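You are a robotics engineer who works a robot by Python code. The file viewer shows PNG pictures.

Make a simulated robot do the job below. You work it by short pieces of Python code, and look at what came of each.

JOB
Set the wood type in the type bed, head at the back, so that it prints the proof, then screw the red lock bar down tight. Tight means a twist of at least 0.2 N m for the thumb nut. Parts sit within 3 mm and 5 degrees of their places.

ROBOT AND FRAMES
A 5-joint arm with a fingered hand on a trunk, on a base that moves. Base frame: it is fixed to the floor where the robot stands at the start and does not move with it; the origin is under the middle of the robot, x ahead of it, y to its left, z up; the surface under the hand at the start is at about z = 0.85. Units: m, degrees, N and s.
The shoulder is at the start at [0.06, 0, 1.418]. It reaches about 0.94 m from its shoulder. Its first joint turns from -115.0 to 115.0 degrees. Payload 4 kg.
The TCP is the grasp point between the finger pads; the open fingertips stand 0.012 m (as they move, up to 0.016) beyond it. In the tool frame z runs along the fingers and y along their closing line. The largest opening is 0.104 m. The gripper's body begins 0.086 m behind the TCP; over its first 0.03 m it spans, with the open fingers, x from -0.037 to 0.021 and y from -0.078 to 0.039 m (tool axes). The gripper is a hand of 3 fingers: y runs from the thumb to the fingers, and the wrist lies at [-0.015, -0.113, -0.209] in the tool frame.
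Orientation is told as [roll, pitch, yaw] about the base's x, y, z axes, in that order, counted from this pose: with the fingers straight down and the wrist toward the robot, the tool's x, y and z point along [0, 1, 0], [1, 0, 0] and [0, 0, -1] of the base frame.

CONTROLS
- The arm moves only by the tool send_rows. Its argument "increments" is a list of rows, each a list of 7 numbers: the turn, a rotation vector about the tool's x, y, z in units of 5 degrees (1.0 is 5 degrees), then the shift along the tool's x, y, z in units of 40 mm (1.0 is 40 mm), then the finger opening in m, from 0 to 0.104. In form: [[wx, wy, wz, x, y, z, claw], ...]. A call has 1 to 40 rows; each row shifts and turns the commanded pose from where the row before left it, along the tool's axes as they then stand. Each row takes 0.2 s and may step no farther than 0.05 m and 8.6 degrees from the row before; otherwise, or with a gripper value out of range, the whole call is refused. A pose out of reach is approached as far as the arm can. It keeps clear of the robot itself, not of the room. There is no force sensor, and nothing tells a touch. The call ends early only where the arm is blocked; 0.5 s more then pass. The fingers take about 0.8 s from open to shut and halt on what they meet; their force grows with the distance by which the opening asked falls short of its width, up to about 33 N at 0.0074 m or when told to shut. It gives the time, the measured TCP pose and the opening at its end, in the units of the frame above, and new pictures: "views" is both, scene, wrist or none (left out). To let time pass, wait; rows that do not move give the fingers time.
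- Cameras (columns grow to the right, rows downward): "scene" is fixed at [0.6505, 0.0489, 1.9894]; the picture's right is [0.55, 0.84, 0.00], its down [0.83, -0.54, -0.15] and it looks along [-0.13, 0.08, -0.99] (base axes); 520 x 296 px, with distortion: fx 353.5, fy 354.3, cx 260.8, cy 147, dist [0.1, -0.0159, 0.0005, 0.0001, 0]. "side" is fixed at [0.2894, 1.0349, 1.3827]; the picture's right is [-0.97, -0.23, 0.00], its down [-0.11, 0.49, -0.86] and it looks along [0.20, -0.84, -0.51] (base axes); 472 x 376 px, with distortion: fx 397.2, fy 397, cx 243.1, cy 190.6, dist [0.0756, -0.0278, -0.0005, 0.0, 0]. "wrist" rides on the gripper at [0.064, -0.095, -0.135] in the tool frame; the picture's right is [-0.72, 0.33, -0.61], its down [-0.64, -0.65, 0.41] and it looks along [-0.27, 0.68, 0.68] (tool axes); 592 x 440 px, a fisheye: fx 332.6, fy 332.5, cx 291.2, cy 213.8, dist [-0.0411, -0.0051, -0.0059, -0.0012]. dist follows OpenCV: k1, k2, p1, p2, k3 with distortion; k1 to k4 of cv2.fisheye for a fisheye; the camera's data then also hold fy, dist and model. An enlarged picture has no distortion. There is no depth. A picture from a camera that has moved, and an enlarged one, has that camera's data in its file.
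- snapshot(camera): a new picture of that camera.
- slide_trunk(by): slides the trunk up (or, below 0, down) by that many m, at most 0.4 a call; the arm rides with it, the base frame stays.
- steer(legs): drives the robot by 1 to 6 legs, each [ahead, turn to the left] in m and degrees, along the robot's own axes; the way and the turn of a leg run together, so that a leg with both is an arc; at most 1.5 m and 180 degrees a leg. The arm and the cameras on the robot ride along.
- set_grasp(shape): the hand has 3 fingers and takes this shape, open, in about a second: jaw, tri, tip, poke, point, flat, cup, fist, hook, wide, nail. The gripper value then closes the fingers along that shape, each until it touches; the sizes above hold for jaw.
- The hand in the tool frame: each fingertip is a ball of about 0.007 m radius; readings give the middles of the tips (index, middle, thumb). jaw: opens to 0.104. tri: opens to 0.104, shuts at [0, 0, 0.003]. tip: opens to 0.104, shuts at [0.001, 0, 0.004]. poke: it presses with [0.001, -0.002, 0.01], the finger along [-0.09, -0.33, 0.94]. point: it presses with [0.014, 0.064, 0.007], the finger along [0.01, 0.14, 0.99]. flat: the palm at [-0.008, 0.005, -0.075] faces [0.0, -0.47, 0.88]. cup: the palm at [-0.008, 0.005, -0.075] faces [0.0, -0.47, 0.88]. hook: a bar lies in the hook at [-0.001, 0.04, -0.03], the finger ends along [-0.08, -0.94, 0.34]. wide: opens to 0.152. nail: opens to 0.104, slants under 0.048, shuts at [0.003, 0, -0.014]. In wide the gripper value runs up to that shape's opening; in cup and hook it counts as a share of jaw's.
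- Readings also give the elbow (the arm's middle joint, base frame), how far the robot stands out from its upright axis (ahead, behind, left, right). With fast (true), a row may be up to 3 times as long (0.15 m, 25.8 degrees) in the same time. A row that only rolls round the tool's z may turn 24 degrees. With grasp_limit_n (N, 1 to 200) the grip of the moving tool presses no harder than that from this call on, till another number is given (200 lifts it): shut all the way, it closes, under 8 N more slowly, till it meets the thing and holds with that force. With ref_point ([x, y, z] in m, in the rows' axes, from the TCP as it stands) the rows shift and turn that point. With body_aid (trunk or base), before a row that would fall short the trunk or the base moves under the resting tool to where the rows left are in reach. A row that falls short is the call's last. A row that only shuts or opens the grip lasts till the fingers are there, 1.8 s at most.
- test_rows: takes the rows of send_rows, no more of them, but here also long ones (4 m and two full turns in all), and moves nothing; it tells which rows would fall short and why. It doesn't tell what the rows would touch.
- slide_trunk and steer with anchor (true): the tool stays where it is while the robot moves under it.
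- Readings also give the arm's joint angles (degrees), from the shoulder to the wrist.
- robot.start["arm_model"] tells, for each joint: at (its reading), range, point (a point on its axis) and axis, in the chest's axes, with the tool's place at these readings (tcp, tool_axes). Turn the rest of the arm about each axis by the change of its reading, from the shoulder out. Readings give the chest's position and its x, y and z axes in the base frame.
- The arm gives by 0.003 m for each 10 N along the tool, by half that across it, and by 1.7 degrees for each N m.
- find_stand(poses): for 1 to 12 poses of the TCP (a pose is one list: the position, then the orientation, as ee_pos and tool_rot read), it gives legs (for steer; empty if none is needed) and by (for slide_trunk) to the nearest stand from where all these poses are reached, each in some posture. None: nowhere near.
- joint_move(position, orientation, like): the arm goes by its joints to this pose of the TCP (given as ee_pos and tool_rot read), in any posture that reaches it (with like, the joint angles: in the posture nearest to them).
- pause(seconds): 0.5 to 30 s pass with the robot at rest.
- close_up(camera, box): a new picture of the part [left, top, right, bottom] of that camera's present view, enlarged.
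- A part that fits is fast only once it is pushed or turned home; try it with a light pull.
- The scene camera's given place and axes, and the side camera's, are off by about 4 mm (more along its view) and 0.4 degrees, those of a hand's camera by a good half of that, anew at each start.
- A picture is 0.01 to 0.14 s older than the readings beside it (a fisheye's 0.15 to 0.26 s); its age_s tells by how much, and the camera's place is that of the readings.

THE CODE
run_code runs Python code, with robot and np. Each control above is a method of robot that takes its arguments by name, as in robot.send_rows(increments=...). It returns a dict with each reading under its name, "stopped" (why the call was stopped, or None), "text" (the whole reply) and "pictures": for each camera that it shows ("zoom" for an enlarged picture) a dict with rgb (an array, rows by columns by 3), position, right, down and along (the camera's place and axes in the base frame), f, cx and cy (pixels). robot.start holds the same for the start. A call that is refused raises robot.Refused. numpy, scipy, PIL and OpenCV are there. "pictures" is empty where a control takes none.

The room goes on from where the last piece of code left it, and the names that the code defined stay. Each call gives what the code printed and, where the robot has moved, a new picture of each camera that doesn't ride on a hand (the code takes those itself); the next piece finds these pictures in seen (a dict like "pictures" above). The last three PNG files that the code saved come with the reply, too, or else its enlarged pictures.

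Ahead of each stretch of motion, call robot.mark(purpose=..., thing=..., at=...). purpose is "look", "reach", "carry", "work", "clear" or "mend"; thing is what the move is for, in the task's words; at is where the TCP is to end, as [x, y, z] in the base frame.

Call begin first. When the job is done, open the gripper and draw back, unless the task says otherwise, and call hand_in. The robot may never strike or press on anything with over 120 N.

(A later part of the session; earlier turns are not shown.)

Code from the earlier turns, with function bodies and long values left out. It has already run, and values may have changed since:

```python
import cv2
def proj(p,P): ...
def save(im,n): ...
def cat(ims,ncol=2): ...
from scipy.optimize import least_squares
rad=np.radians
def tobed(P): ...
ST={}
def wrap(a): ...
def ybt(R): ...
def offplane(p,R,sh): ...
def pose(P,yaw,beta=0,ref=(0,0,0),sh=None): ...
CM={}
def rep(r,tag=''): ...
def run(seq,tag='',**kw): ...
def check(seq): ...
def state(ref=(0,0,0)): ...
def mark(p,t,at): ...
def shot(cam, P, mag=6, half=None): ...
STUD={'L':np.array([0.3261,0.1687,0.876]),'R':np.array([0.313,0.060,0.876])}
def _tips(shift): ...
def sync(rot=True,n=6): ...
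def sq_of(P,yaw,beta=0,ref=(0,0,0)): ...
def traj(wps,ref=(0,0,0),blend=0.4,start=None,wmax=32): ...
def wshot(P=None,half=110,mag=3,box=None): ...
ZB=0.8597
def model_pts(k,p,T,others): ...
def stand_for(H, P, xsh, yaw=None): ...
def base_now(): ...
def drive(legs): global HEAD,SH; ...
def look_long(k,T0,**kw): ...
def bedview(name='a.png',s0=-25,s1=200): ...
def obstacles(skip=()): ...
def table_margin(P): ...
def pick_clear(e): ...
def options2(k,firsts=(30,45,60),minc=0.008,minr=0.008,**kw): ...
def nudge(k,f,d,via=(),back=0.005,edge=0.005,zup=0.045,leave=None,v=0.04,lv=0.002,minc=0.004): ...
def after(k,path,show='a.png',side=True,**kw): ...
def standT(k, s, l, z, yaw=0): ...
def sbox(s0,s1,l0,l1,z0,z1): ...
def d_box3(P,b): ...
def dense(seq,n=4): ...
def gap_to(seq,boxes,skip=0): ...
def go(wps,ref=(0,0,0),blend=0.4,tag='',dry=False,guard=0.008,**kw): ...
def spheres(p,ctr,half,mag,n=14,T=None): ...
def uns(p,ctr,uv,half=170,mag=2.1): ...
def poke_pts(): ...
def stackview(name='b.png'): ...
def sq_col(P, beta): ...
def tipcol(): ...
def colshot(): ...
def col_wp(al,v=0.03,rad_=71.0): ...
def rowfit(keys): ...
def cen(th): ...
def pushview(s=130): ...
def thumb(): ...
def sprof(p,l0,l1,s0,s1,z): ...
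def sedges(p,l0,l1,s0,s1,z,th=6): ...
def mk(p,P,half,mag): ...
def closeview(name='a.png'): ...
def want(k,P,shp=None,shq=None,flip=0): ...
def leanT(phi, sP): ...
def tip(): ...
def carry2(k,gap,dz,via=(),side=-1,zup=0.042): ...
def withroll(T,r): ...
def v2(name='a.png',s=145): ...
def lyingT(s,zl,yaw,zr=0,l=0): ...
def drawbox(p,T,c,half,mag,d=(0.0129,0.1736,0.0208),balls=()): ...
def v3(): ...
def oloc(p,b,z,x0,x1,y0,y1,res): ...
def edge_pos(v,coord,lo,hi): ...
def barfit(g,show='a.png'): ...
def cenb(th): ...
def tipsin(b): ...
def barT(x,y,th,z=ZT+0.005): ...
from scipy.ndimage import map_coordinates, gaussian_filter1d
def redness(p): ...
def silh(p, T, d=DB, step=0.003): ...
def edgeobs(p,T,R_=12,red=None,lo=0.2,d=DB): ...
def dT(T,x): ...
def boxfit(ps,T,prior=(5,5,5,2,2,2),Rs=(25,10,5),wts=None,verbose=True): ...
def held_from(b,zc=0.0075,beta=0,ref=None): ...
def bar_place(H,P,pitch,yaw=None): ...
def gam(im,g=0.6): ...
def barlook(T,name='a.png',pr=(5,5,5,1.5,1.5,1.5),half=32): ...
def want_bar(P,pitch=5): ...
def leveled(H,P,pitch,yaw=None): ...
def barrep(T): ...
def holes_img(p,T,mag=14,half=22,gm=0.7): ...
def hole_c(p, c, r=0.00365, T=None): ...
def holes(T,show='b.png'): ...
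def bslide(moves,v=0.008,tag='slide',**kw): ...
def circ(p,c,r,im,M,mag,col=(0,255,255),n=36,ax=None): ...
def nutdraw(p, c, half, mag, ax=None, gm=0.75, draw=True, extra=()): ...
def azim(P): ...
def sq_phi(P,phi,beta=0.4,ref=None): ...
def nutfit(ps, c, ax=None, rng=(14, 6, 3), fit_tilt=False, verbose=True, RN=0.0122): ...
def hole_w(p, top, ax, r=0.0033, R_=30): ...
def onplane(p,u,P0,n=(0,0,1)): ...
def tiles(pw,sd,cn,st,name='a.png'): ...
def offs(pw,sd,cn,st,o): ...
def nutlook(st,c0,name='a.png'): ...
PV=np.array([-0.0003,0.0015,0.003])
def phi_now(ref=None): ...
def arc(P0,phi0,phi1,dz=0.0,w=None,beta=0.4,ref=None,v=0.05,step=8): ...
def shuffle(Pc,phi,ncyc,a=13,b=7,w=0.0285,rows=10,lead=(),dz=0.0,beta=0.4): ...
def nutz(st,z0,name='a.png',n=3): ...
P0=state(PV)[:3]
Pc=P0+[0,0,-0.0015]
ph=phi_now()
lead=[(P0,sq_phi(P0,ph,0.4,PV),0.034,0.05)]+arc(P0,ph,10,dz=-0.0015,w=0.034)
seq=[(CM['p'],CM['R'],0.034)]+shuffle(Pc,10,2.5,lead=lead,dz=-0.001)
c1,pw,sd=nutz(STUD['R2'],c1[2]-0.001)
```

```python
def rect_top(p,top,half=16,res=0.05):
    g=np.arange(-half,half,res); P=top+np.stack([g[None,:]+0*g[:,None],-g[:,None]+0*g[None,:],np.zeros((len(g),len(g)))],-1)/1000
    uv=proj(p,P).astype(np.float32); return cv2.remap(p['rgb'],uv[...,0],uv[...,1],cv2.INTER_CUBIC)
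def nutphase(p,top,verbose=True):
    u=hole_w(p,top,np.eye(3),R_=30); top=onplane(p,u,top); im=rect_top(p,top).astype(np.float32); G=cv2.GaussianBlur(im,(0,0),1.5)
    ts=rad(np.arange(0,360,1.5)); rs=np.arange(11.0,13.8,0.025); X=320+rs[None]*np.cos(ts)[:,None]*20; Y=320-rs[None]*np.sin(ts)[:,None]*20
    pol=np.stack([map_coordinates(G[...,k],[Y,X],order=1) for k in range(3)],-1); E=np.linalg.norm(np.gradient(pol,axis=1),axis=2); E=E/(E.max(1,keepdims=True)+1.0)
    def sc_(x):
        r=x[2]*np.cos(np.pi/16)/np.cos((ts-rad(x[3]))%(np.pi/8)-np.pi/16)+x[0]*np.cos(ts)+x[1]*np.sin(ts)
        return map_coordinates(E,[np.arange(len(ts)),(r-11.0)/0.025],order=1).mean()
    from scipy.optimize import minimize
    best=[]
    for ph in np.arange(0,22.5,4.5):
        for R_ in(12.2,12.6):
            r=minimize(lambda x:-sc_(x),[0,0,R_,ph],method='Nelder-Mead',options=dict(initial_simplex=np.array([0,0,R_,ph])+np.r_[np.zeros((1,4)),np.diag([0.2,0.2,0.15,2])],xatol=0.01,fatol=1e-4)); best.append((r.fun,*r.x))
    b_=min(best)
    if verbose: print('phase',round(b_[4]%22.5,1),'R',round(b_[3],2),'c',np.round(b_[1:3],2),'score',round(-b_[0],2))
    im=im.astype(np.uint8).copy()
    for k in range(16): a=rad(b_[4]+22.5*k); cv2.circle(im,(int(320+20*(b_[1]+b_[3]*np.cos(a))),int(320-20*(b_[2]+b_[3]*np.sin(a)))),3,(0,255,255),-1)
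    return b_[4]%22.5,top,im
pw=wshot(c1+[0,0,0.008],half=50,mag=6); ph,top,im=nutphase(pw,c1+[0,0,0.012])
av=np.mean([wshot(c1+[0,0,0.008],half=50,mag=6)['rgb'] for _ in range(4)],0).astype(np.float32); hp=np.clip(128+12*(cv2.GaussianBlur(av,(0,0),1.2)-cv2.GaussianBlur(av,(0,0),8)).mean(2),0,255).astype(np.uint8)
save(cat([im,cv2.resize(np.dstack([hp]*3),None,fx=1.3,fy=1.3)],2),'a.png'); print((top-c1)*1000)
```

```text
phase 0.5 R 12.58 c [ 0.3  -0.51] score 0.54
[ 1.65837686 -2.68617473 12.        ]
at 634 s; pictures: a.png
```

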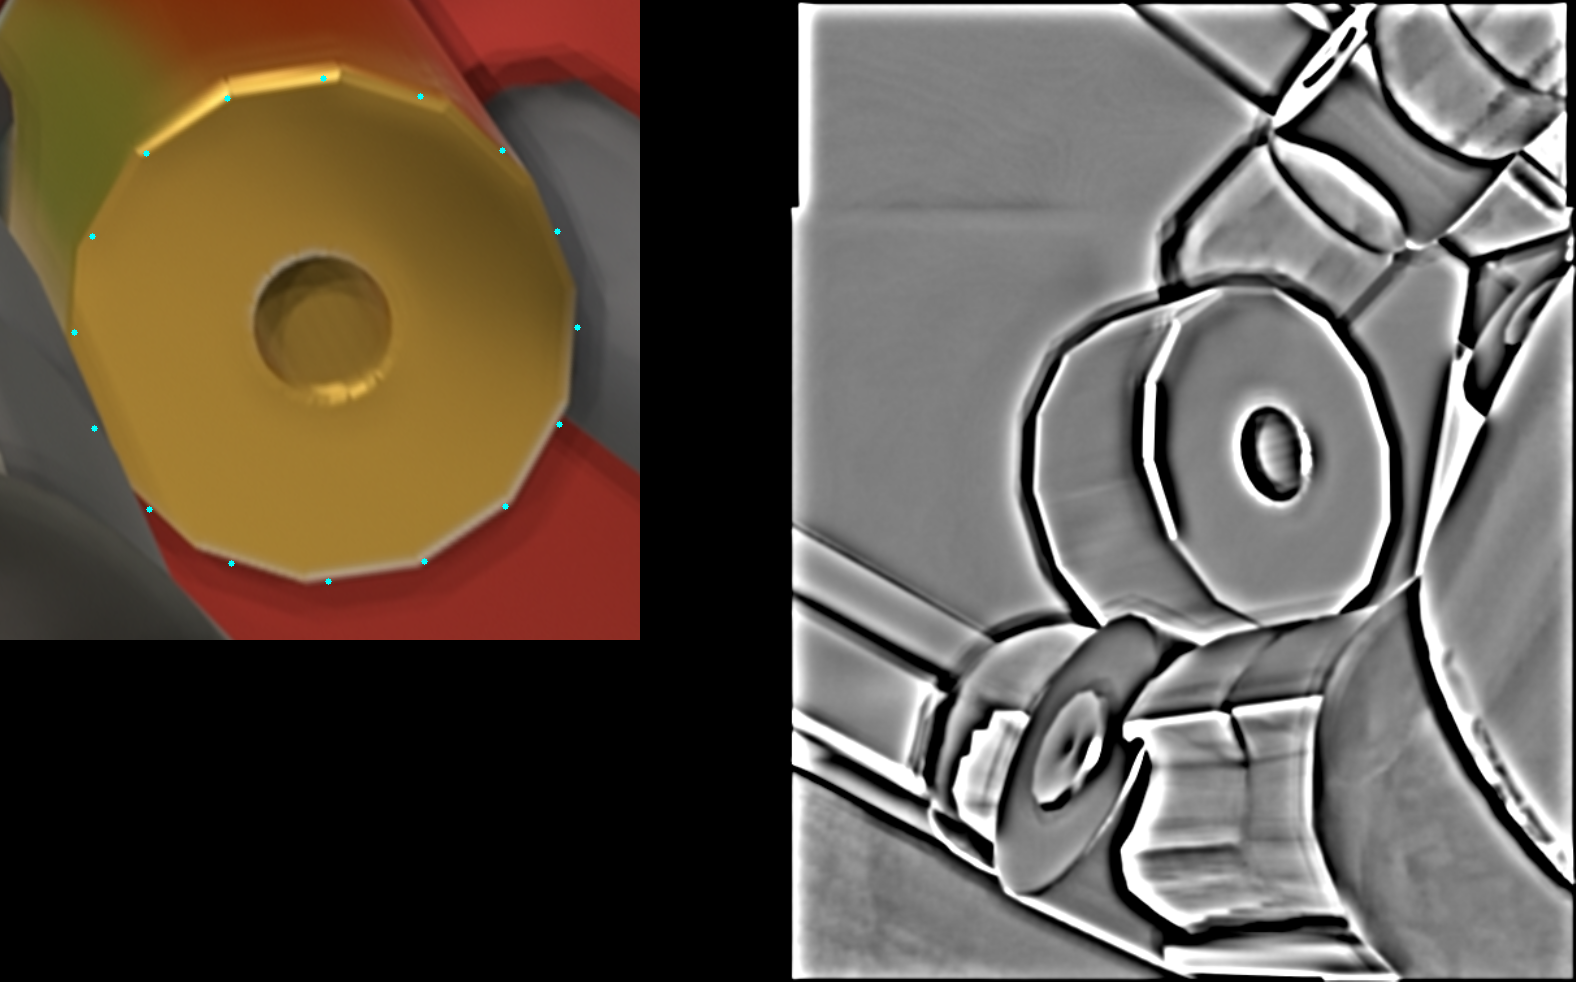

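```python
NF=14; DA=360/NF
def nutphase(p,top,verbose=True):
    u=hole_w(p,top,np.eye(3),R_=36); top=onplane(p,u,top); im=rect_top(p,top).astype(np.float32); G=cv2.GaussianBlur(im,(0,0),1.5)
    ts=rad(np.arange(0,360,1.5)); rs=np.arange(11.0,13.8,0.025); X=320+rs[None]*np.cos(ts)[:,None]*20; Y=320-rs[None]*np.sin(ts)[:,None]*20
    pol=np.stack([map_coordinates(G[...,k],[Y,X],order=1) for k in range(3)],-1); E=np.linalg.norm(np.gradient(pol,axis=1),axis=2); E=E/(E.max(1,keepdims=True)+1.0)
    def sc_(x):
        r=x[2]*np.cos(np.pi/NF)/np.cos((ts-rad(x[3]))%(2*np.pi/NF)-np.pi/NF)+x[0]*np.cos(ts)+x[1]*np.sin(ts)
        return map_coordinates(E,[np.arange(len(ts)),(r-11.0)/0.025],order=1).mean()
    from scipy.optimize import minimize
    best=[]
    for ph in np.arange(0,DA,5.2):
        for R_ in(12.3,12.75):
            r=minimize(lambda x:-sc_(x),[0,0,R_,ph],method='Nelder-Mead',options=dict(initial_simplex=np.array([0,0,R_,ph])+np.r_[np.zeros((1,4)),np.diag([0.25,-0.25,0.15,2])],xatol=0.01,fatol=1e-4)); best.append((r.fun,*r.x))
    b_=min(best)
    if verbose: print('phase',round(b_[4]%DA,1),'R',round(b_[3],2),'c',np.round(b_[1:3],2),'score',round(-b_[0],2))
    im=im.astype(np.uint8).copy()
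    for k in range(NF): a=rad(b_[4]+DA*k); cv2.circle(im,(int(320+20*(b_[1]+b_[3]*np.cos(a))),int(320-20*(b_[2]+b_[3]*np.sin(a)))),3,(0,255,255),-1)
    return b_[4]%DA,top,im
def ph_now(c): 
    pw=wshot(c+[0,0,0.008],half=50,mag=6); return nutphase(pw,c+[0,0,0.012])
def hmove(moves,Pc,phi,v=0.025,w=None,tag='roll',**kw):
    yaw=azim(Pc)+phi; ey=np.array([np.cos(rad(yaw)),np.sin(rad(yaw)),0]); ex=np.array([-ey[1],ey[0],0])
    ws=[(Pc+(ex*x+ey*y)/1000,None,w,v) for x,y in moves]; ws=[(P,sq_of(P,yaw,0.4,PV),w,v) for P,_,w,v in ws]
    return go(ws,ref=PV,blend=0.2,tag=tag,**kw)
Pc=state(PV)[:3]; IM=[]
r0=ph_now(c1); IM.append(r0[2])
for mv in([(2,-6)],[(-2,-6.5)],[(-5.5,-6)]):
    hmove(mv,Pc,10); print(ST['tips'][[0,2]].tolist()); r0=ph_now(c1); IM.append(r0[2])
save(cv2.resize(cat(IM,4),None,fx=0.75,fy=0.75),'a.png')
```

```text
phase 8.6 R 12.86 c [ 0.14 -0.25] score 0.61
roll t 635.5 tcp [0.3028 0.0634 0.881 ] err mm [ 1.8 -1.9 -2.2] deg [0.12 0.28 0.18] w 0.0299 
[[-0.0002, 0.023, 0.0037], [0.0004, -0.0226, 0.0033]]
phase 8.7 R 12.81 c [ 0.08 -0.2 ] score 0.67
roll t 636.4 tcp [0.3037 0.0601 0.8811] err mm [ 4.5 -1.6 -2.1] deg [0.03 0.2  0.28] w 0.0294 
[[-0.0002, 0.0228, 0.004], [0.0004, -0.0226, 0.0033]]
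phase 24.6 R 12.81 c [ 0.18 -0.24] score 0.65
roll t 637.3 tcp [0.3007 0.0572 0.8814] err mm [ 2.1 -1.  -1.7] deg [0.1  0.28 0.28] w 0.0293 
[[-0.0015, 0.0225, 0.0038], [0.0004, -0.0226, 0.0033]]
phase 4.7 R 12.83 c [ 0.25 -0.22] score 0.61
at 637 s; pictures: scene, side, a.png
```

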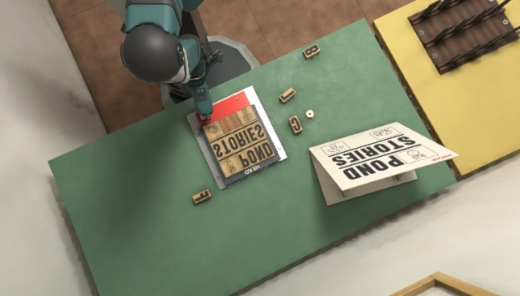

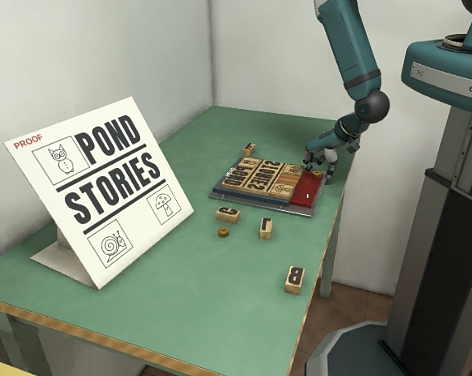

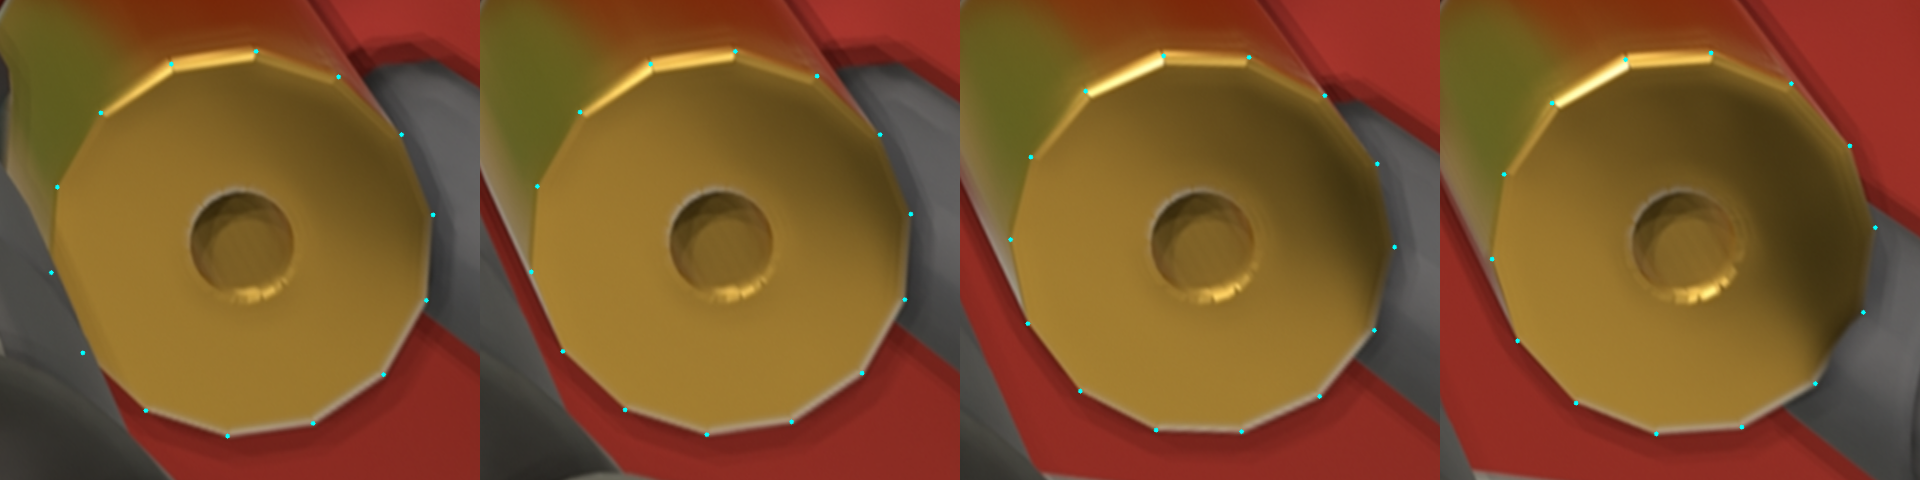

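```python
def loops(Pc,phi,ps0,ps1,a=14,b=10.5,w=0.0285,rows=10,dz=0.0,beta=0.4,y0=0.6):
    yaw=azim(Pc)+phi; ey=np.array([np.cos(rad(yaw)),np.sin(rad(yaw)),0]); ex=np.array([-ey[1],ey[0],0]); N=int(round((ps1-ps0)/360*rows)); seq=[]
    for k in range(1,N+1):
        ps=rad(ps0+(ps1-ps0)*k/N); c_,s_=np.cos(ps),np.sin(ps); x,y=a*np.sign(c_)*abs(c_)**0.85,y0-b*np.sign(s_)*abs(s_)**0.7
        seq.append(pose(Pc+(ex*x+ey*y)/1000+[0,0,dz*k/N],yaw,beta,PV)+(w,))
    return seq
seq=loops(Pc,10,108,180+3*360); check(seq)
run(seq,'spin'); print(ST['tips'])
c1,pw,sd=nutz(STUD['R2'],c1[2]-0.001)
```

```text
spin t 644.7 tcp [0.3029 0.047  0.881 ] err mm [ 0.9 -1.1 -2.1] deg [0.2  0.57 0.18] w 0.0288 
[[ 0.0002  0.0201  0.0039]
 [-0.0095 -0.0039 -0.0464]
 [ 0.0006 -0.0217  0.003 ]]
x off -0.17 nut over bar 2.53
at 645 s; pictures: scene, side, a.png
```

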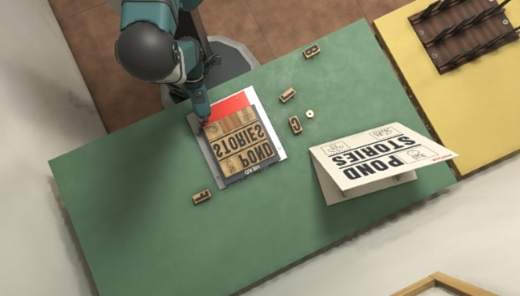

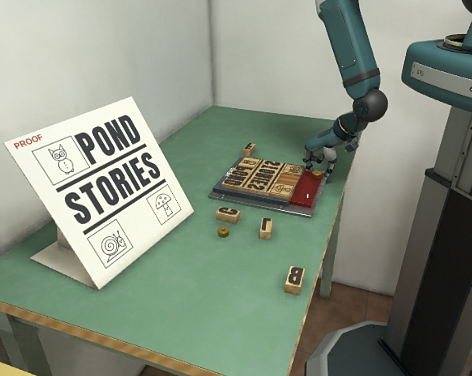

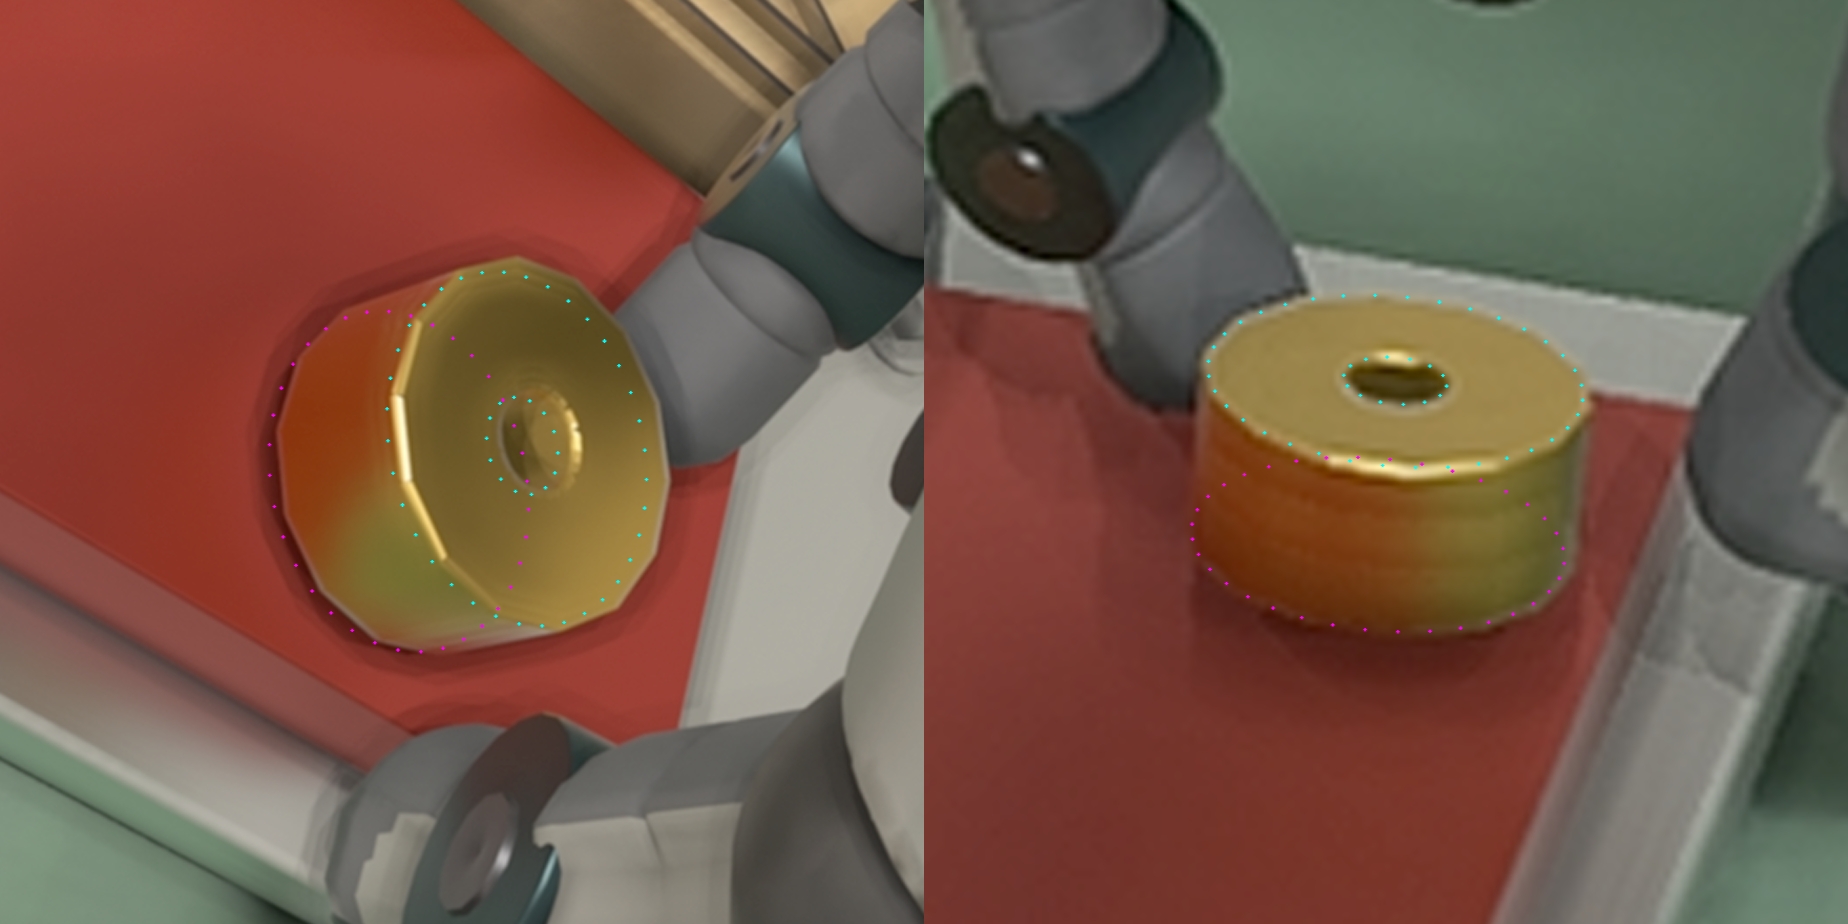

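```python
IXO=np.array([0,0.0212,0.004])
def orbit(Pc,phi,th0,th1,rx=17.3,rf=16.5,rn=20.0,w=0.0285,rows=12,r0=None,r1=None,dz=0.0,beta=0.4):
    # the index rolls clockwise round the nut; th is counted clockwise from the far side
    yaw=azim(Pc)+phi; ey=np.array([np.cos(rad(yaw)),np.sin(rad(yaw)),0]); ex=np.array([-ey[1],ey[0],0]); N=int(round((th1-th0)/360*rows)); seq=[]
    for k in range(1,N+1):
        th=rad(th0+(th1-th0)*k/N); x=-rx*np.sin(th); y=(rf+rn)/2*np.cos(th)+(rf-rn)/2; f=1.0
        if r0 and k==1: f=r0
        if r1 and k==N: f=r1
        seq.append(pose(Pc+[0,0,-0.001+dz*k/N]+f*(ex*x+ey*y)/1000,yaw,beta,IXO)+(w,))
    return seq
seq=orbit(Pc,10,35,720+15,r0=1.12,r1=1.15); J=check(seq); print(J.min(0),J.max(0),len(seq))
print('index s range',min(tobed(p_+R_@IXO)[0] for p_,R_,_ in seq),max(tobed(p_+R_@IXO)[0] for p_,R_,_ in seq))
run(seq,'spin'); print(ST['tips'])
c1,pw,sd=nutz(STUD['R2'],c1[2]-0.0015)
```

```text
[ 62.68659277  71.6969125  139.61314559 -76.85144368 -18.79379832] [ 68.78316539  75.82304278 143.43934486 -68.87495567 -11.06011226] 23
index s range 206.81853041198383 243.454583601777
spin t 649.8 tcp [0.3028 0.055  0.8826] err mm [-0.1 -1.9 -0.7] deg [-0.05  0.33  0.18] w 0.0283 
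[[-0.0007  0.0232  0.0038]
 [-0.0095 -0.0039 -0.0464]
 [ 0.0005 -0.0221  0.0033]]
x off -0.03 nut over bar 1.65
at 650 s; pictures: scene, side, a.png
```

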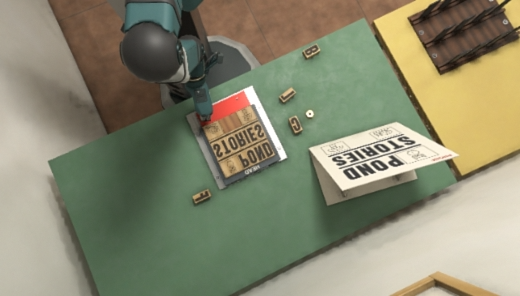

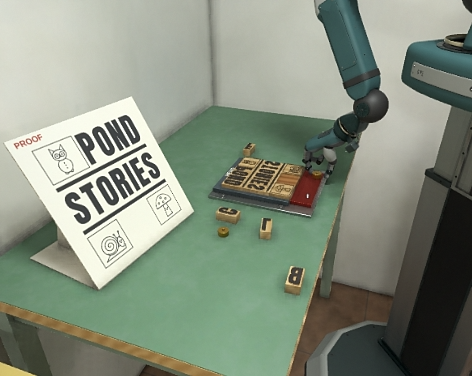

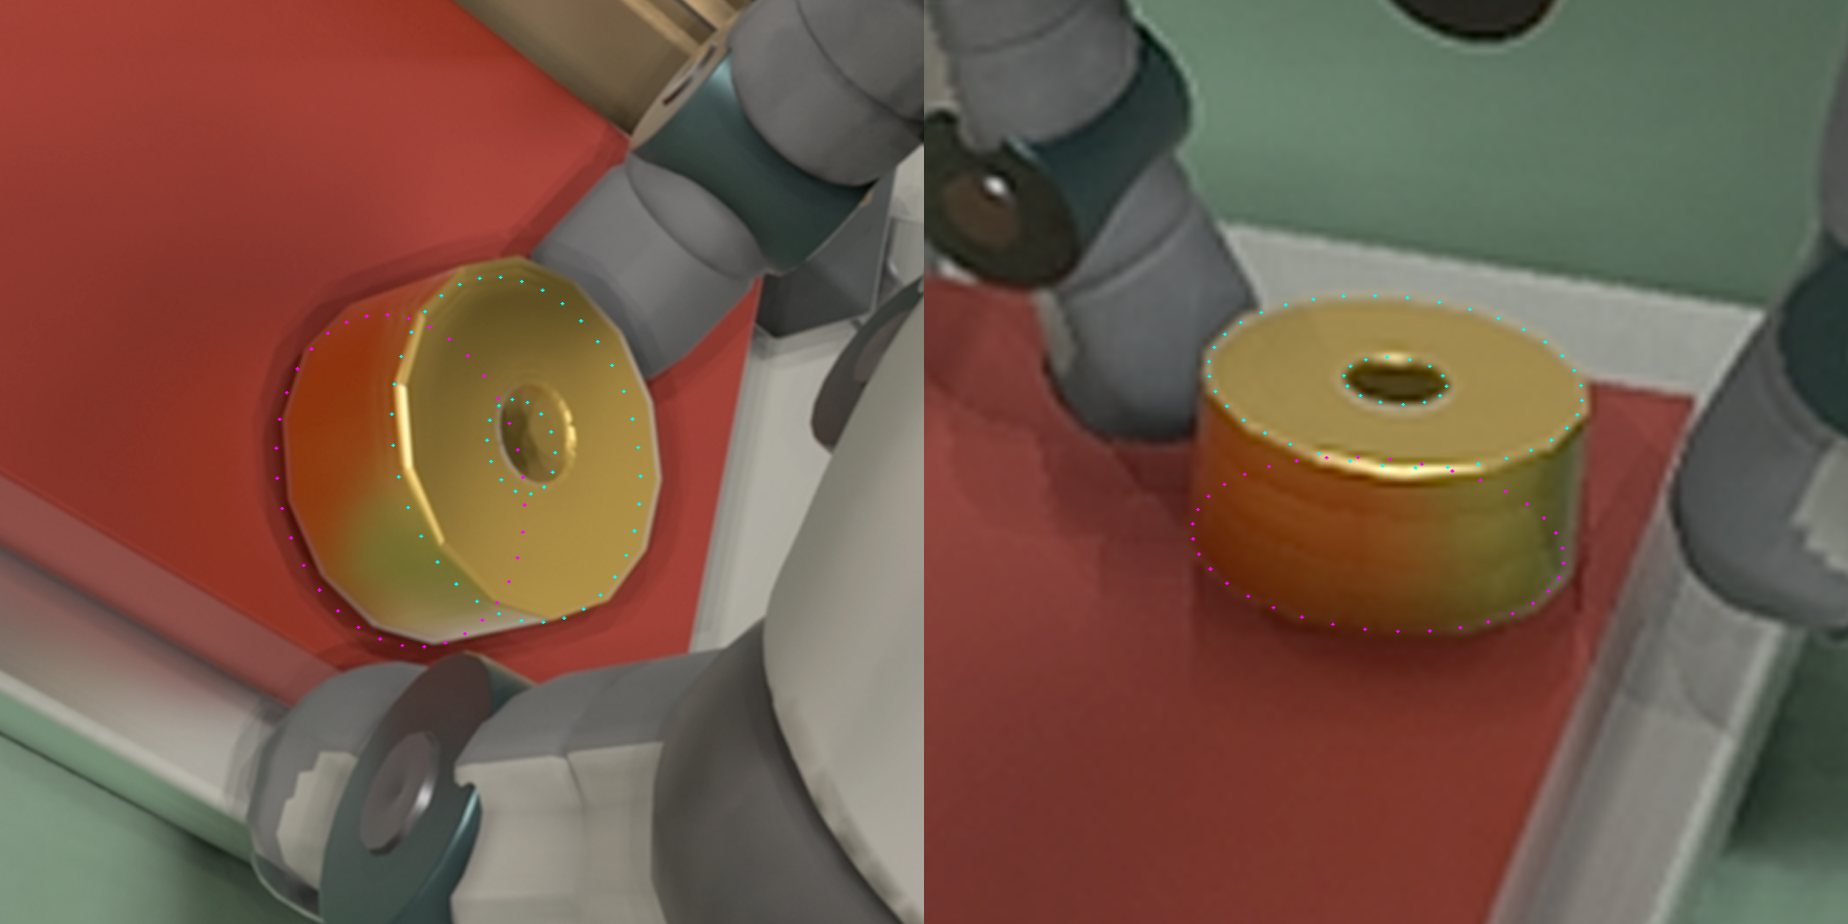

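```python
seq=orbit(Pc,10,15,3*360+15,rx=15.3,rf=14.3,rn=17.5,r1=1.3,dz=-0.0004); check(seq)
run(seq,'spin'); print(ST['tips'])
c1,pw,sd=nutz(STUD['R2'],c1[2]-0.001); r0=ph_now(c1)
```

```text
spin t 653.1 tcp [0.2915 0.0822 0.8816] err mm [-11.1  25.2  -1.3] deg [0.86 1.51 2.67] w 0.0291 STOP stopped in row 15: the arm was blocked; the commanded pose is now the measured one
time_s: 653.1
ee_pos: [0.2915, 0.0822, 0.8816]
tool_rot: [-8.8, 2.1, -16.5]
width: 0.0291
shape: tip
fingertips: [[0.0001, 0.0232, 0.0042], [-0.0095, -0.0039, -0.0464], [0.0005, -0.0221, 0.0033]]
joint angles: [63.1, 72.9, 0.0, 141.5, 0.0, -70.1, -14.9]
elbow: [0.3423, 0.0472, 1.4094]
joints allow a turn about the tool's z of: [0.0, 0.0]
trunk travel left (down, up): [-0.858, 0.132]
robot x, y, heading: [0.0013, 0.168, 34.8]
stands out: [0.288, 0.286, 0.326, 0.379]
chest position: [-0.0011, 0.1744, 1.3454]
chest axes: [[0.8214, 0.5704, -0.0025], [-0.5704, 0.8214, -0.0025], [0.0007, 0.0035, 1.0]]
stopped in row 15: the arm was blocked; the commanded pose is now the measured one
Traceback (most recent call last):
  File "code237", line 3, in <module>
    run(seq,'spin'); print(ST['tips'])
    ~~~^^^^^^^^^^^^
  File "code16", line 17, in run
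    if r['stopped']: print(r['text']); raise RuntimeError('stopped')
                                       ^^^^^^^^^^^^^^^^^^^^^^^^^^^^^
RuntimeError: stopped
at 653 s; pictures: scene, side
```

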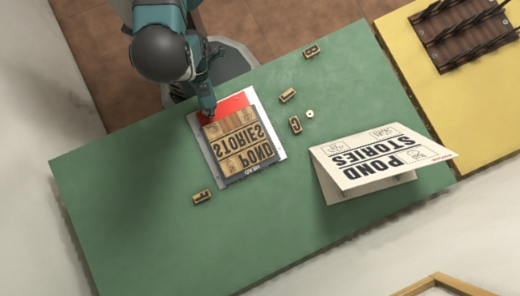

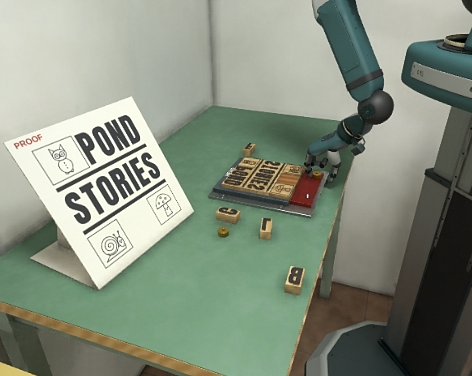

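```python
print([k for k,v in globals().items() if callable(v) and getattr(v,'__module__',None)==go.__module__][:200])
CMold=dict(CM); CM['p'],CM['R']=ST['p'].copy(),ST['R'].copy()
print('index',tip(),'thumb',thumb(), 'stud',tobed(STUD['R2']))
c1,pw,sd=nutz(STUD['R2'],c1[2]-0.0003)
v2('b.png',s=190)
```

```text
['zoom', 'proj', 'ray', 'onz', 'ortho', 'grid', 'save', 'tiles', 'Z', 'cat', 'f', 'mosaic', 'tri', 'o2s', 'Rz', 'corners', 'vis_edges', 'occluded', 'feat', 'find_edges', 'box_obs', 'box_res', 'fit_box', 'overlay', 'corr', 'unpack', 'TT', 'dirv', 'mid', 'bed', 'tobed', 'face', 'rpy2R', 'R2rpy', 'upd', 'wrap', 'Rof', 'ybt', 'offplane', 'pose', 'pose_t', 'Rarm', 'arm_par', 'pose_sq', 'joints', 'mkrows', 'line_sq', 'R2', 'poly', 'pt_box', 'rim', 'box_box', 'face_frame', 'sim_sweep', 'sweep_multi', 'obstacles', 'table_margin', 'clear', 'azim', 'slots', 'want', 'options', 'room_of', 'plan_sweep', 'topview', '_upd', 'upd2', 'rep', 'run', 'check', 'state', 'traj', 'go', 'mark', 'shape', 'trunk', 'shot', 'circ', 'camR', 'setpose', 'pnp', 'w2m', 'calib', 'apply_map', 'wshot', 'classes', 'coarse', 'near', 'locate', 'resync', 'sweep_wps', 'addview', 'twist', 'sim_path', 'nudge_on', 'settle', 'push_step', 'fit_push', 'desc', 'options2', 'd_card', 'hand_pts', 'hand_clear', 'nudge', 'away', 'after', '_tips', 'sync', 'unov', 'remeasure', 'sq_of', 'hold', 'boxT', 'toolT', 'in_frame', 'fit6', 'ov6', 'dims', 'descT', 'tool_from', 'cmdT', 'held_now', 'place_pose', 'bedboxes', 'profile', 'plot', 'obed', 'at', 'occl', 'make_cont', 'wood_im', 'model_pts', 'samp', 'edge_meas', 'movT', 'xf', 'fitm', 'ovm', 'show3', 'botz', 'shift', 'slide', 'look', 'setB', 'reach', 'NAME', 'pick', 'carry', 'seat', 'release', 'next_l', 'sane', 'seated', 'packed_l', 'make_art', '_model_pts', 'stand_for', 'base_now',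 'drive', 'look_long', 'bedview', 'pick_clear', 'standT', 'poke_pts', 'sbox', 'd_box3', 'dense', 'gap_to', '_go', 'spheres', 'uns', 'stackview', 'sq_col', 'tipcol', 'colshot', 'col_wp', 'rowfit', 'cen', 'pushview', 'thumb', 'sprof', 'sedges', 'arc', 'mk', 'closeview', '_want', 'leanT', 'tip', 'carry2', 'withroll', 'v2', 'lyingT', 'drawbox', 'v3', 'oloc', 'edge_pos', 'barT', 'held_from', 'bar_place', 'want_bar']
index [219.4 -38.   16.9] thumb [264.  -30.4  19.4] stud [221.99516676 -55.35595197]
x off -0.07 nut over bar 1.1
at 654 s; pictures: a.png, b.png
```

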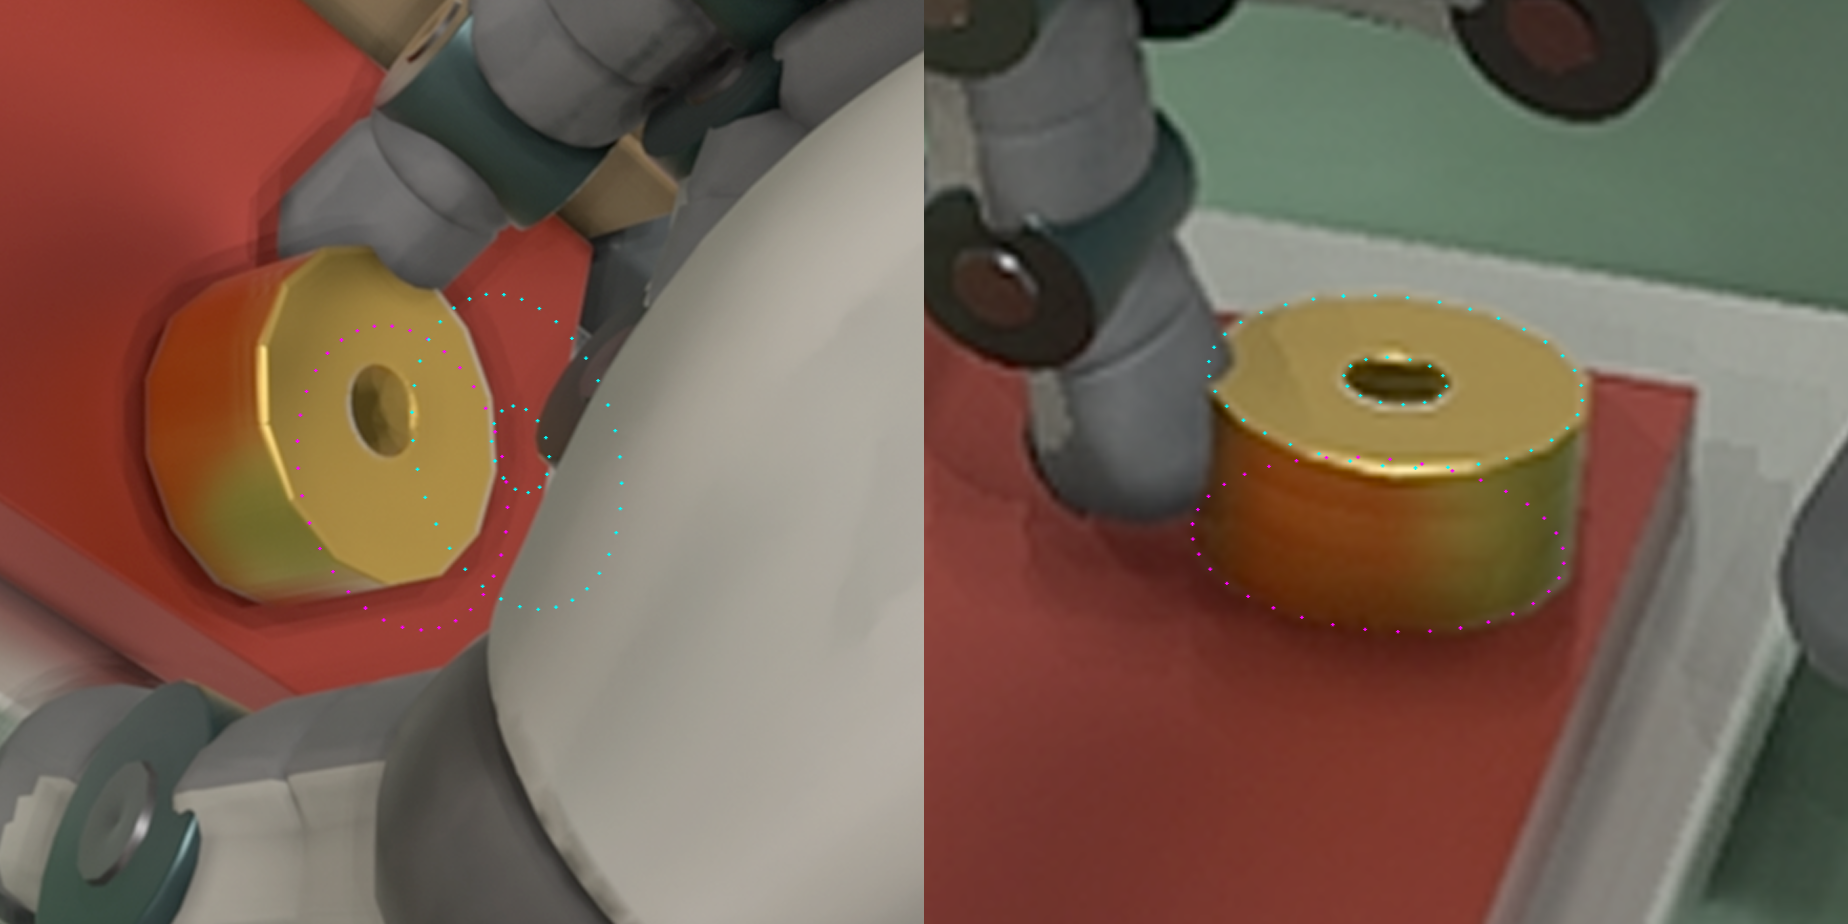

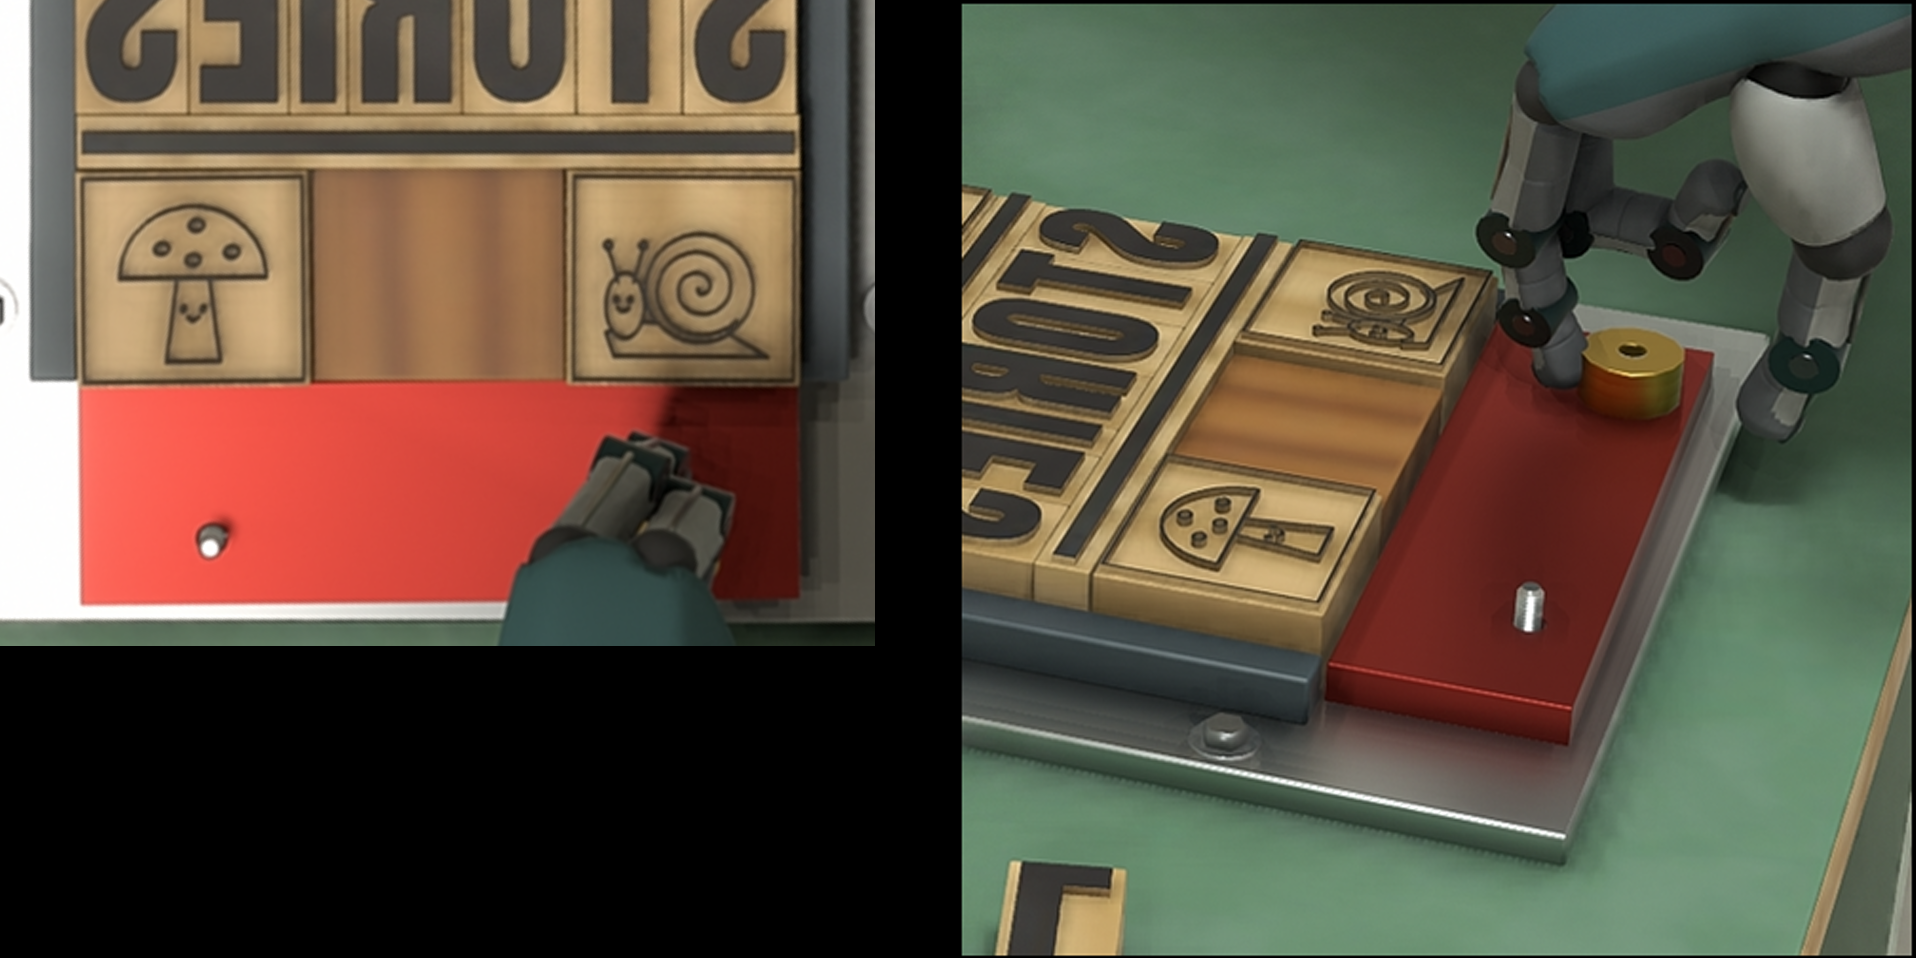

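```python
print(ST['pcam'])
r=robot.pause(seconds=0.5); rep(r,'pause'); print(r['text']); print('index',tip(),'thumb',thumb())
```

```text
(array([0.29684439, 0.0664283 , 0.88073482]), array([[ 0.29597983,  0.95279776, -0.06761938],
       [ 0.94121961, -0.30298281, -0.14935548],
       [-0.16279307, -0.01943848, -0.98646873]]))
pause t 654.8 tcp [0.2996 0.0663 0.8809] err mm [  8.1 -15.9  -0.7] deg [-0.7  -0.94 -0.99] w 0.0314 
time_s: 654.8
ee_pos: [0.2996, 0.0663, 0.8809]
tool_rot: [-9.2, 1.0, -17.5]
width: 0.0314
shape: tip
fingertips: [[-0.001, 0.0277, 0.0044], [-0.0095, -0.0039, -0.0464], [0.0005, -0.0221, 0.0033]]
joint angles: [64.8, 72.6, 0.0, 140.5, 0.0, -70.2, -15.6]
elbow: [0.3383, 0.0377, 1.4086]
trunk travel left (down, up): [-0.858, 0.132]
robot x, y, heading: [-0.0014, 0.1729, 34.9]
stands out: [0.286, 0.286, 0.326, 0.387]
chest position: [0.0019, 0.1701, 1.345]
chest axes: [[0.8203, 0.572, -0.0012], [-0.572, 0.8203, 0.0013], [0.0018, -0.0004, 1.0]]
index [205.1 -55.   16.5] thumb [253.8 -44.8  18.2]
at 655 s; pictures: scene, side
```

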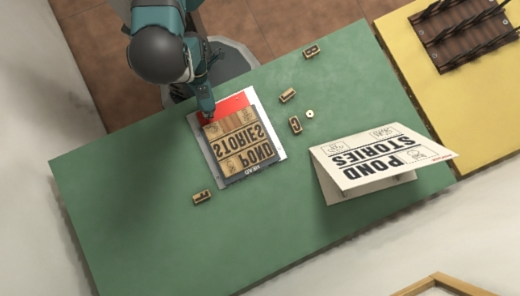

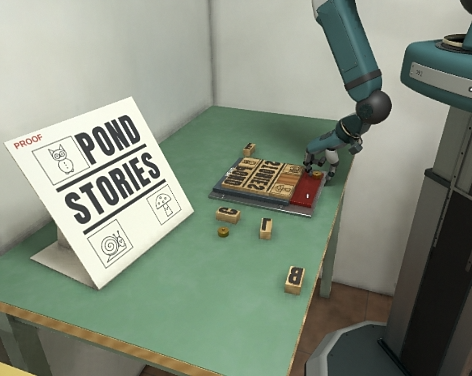

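```python
CM['p'],CM['R']=ST['p'].copy(),ST['R'].copy()
sync(); print(CM['p'],ybt(CM['R']),(ST['p']-CM['p'])*1000, offplane(CM['p'],CM['R'],ST['sh']))
seq=orbit(Pc,10,15,3*360+15,rx=15.3,rf=14.3,rn=17.5,r1=1.3,dz=-0.0004) if False else seq
print([ (i+1,round(np.linalg.norm(s_[0]-CM['p'])*1000,1)) for i,s_ in enumerate(seq[:16])])
c1,pw,sd=nutz(STUD['R2'],c1[2]); r0=ph_now(c1)
```

```text
sync mm [-8.35  4.36  1.05] deg [ 0.23  0.72 -0.13]
[0.2912501  0.07065982 0.88195109] (np.float64(-17.629755951979742), np.float64(1.7570158722436957), np.float64(-9.198541335412454)) [ 8.34989869 -4.35982024 -1.05109266] -0.002564176290270625
[(1, np.float64(16.3)), (2, np.float64(18.7)), (3, np.float64(20.5)), (4, np.float64(21.4)), (5, np.float64(21.2)), (6, np.float64(19.7)), (7, np.float64(17.0)), (8, np.float64(13.6)), (9, np.float64(10.7)), (10, np.float64(9.7)), (11, np.float64(11.1)), (12, np.float64(13.7)), (13, np.float64(16.3)), (14, np.float64(18.7)), (15, np.float64(20.5)), (16, np.float64(21.4))]
x off -0.09 nut over bar 1.06
phase 16.2 R 12.3 c [-0.42 -0.56] score 0.61
at 655 s; pictures: scene, side, a.png
```

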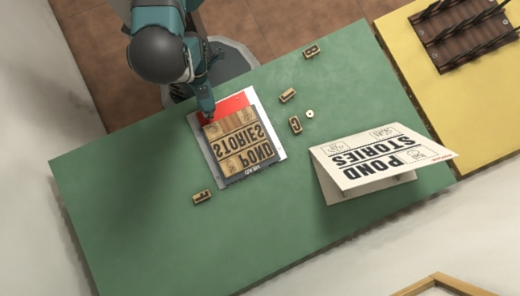

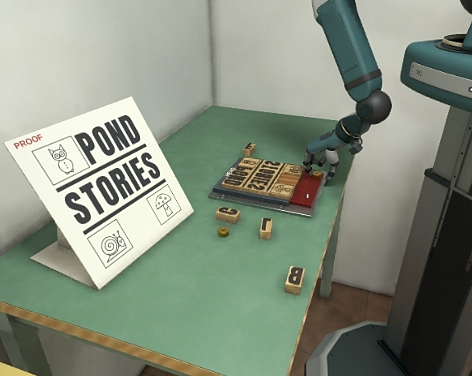

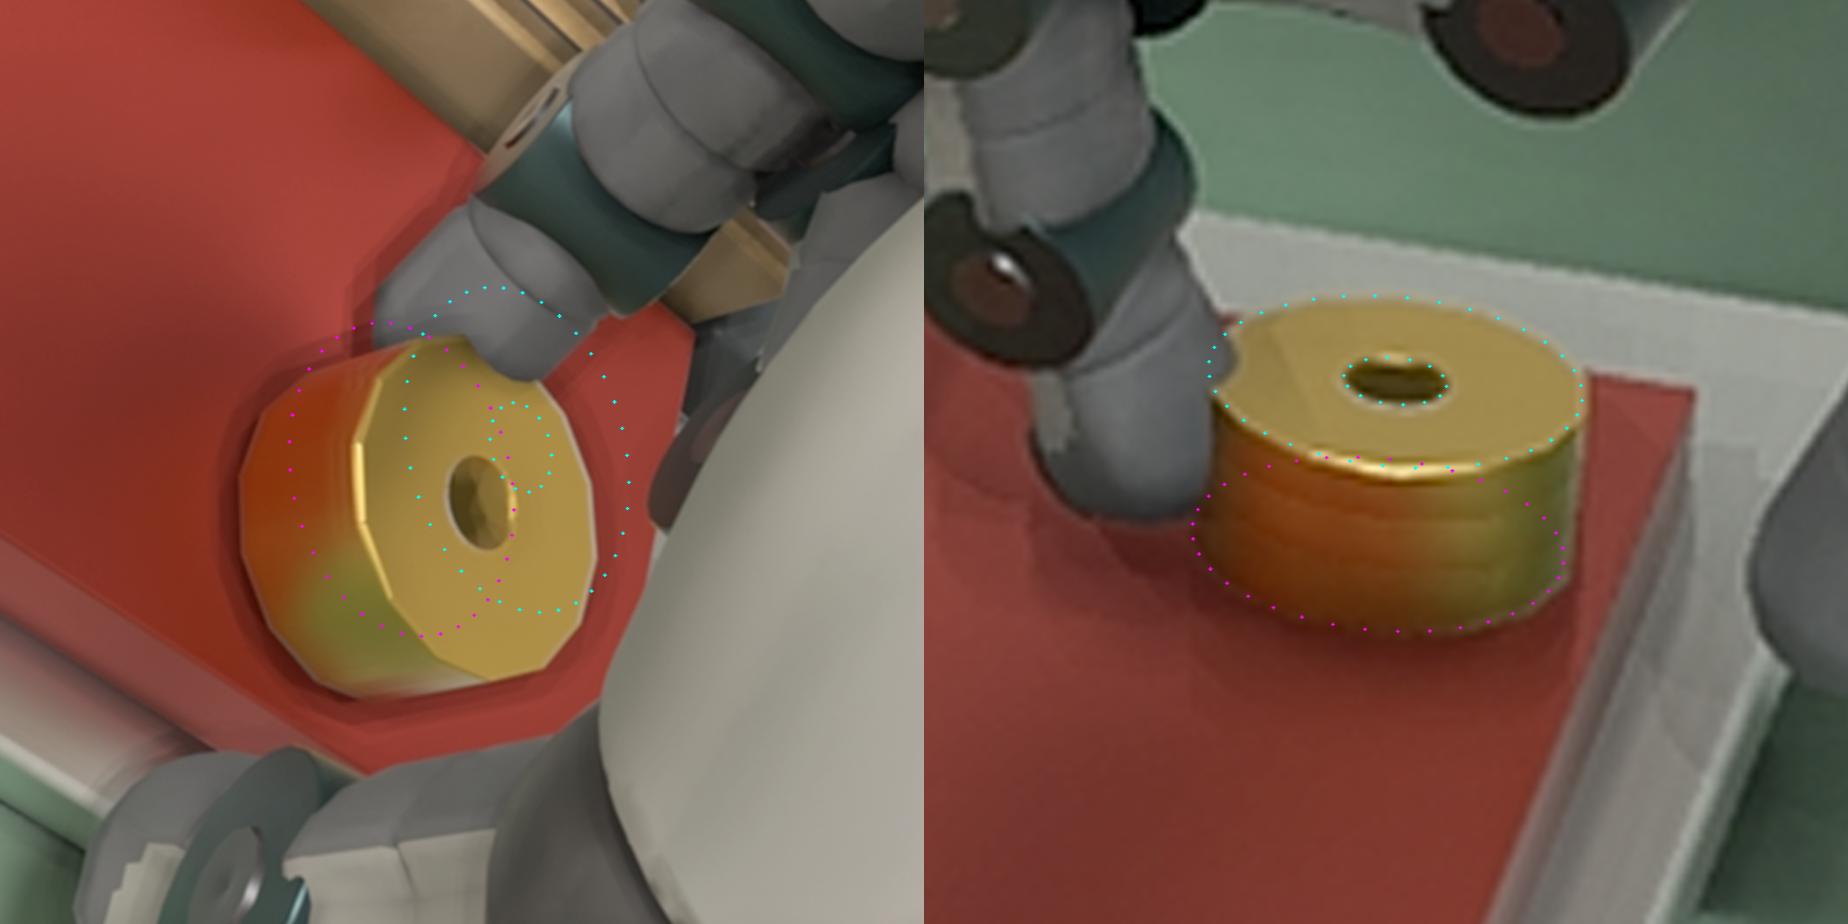

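```python
print(robot.test_rows(increments=[[0,0,0,0,0,0,0.0285]])['text'])
R=CM['R']; out=[]
for i in range(8):
    d=np.ones(3)*0.001*i/8; out.append(_tips(R.T@d)-d)
W=np.mean(out,0); print('world tips',W.round(4)); print('tcp by each finger',(W-ST['tips']@R.T).round(4))
print('in tool axes rel. to thumb',((W-W[2])@R*1000).round(1))
print('index rel. to Pc',((W[0]-Pc)*1000).round(1), 'Pc-stud',((Pc-STUD['R2'])*1000).round(1))
```

```text
every row is in reach
fingertips at the last pose, as now bent (base frame): [[0.317, 0.061, 0.876], [0.289, 0.07, 0.93], [0.27, 0.077, 0.88]]
world tips [[0.3166 0.0607 0.8763]
 [0.2886 0.0701 0.9298]
 [0.2703 0.0768 0.8797]]
tcp by each finger [[0.2908 0.0706 0.8813]
 [0.2915 0.0712 0.8824]
 [0.2915 0.0701 0.8823]]
in tool axes rel. to thumb [[ -1.   49.    2.1]
 [ -9.   17.9 -49.9]
 [  0.    0.    0. ]]
index rel. to Pc [ 9.4  0.5 -3.9] Pc-stud [-1.4  2.   1.7]
at 655 s; pictures: scene, side
```

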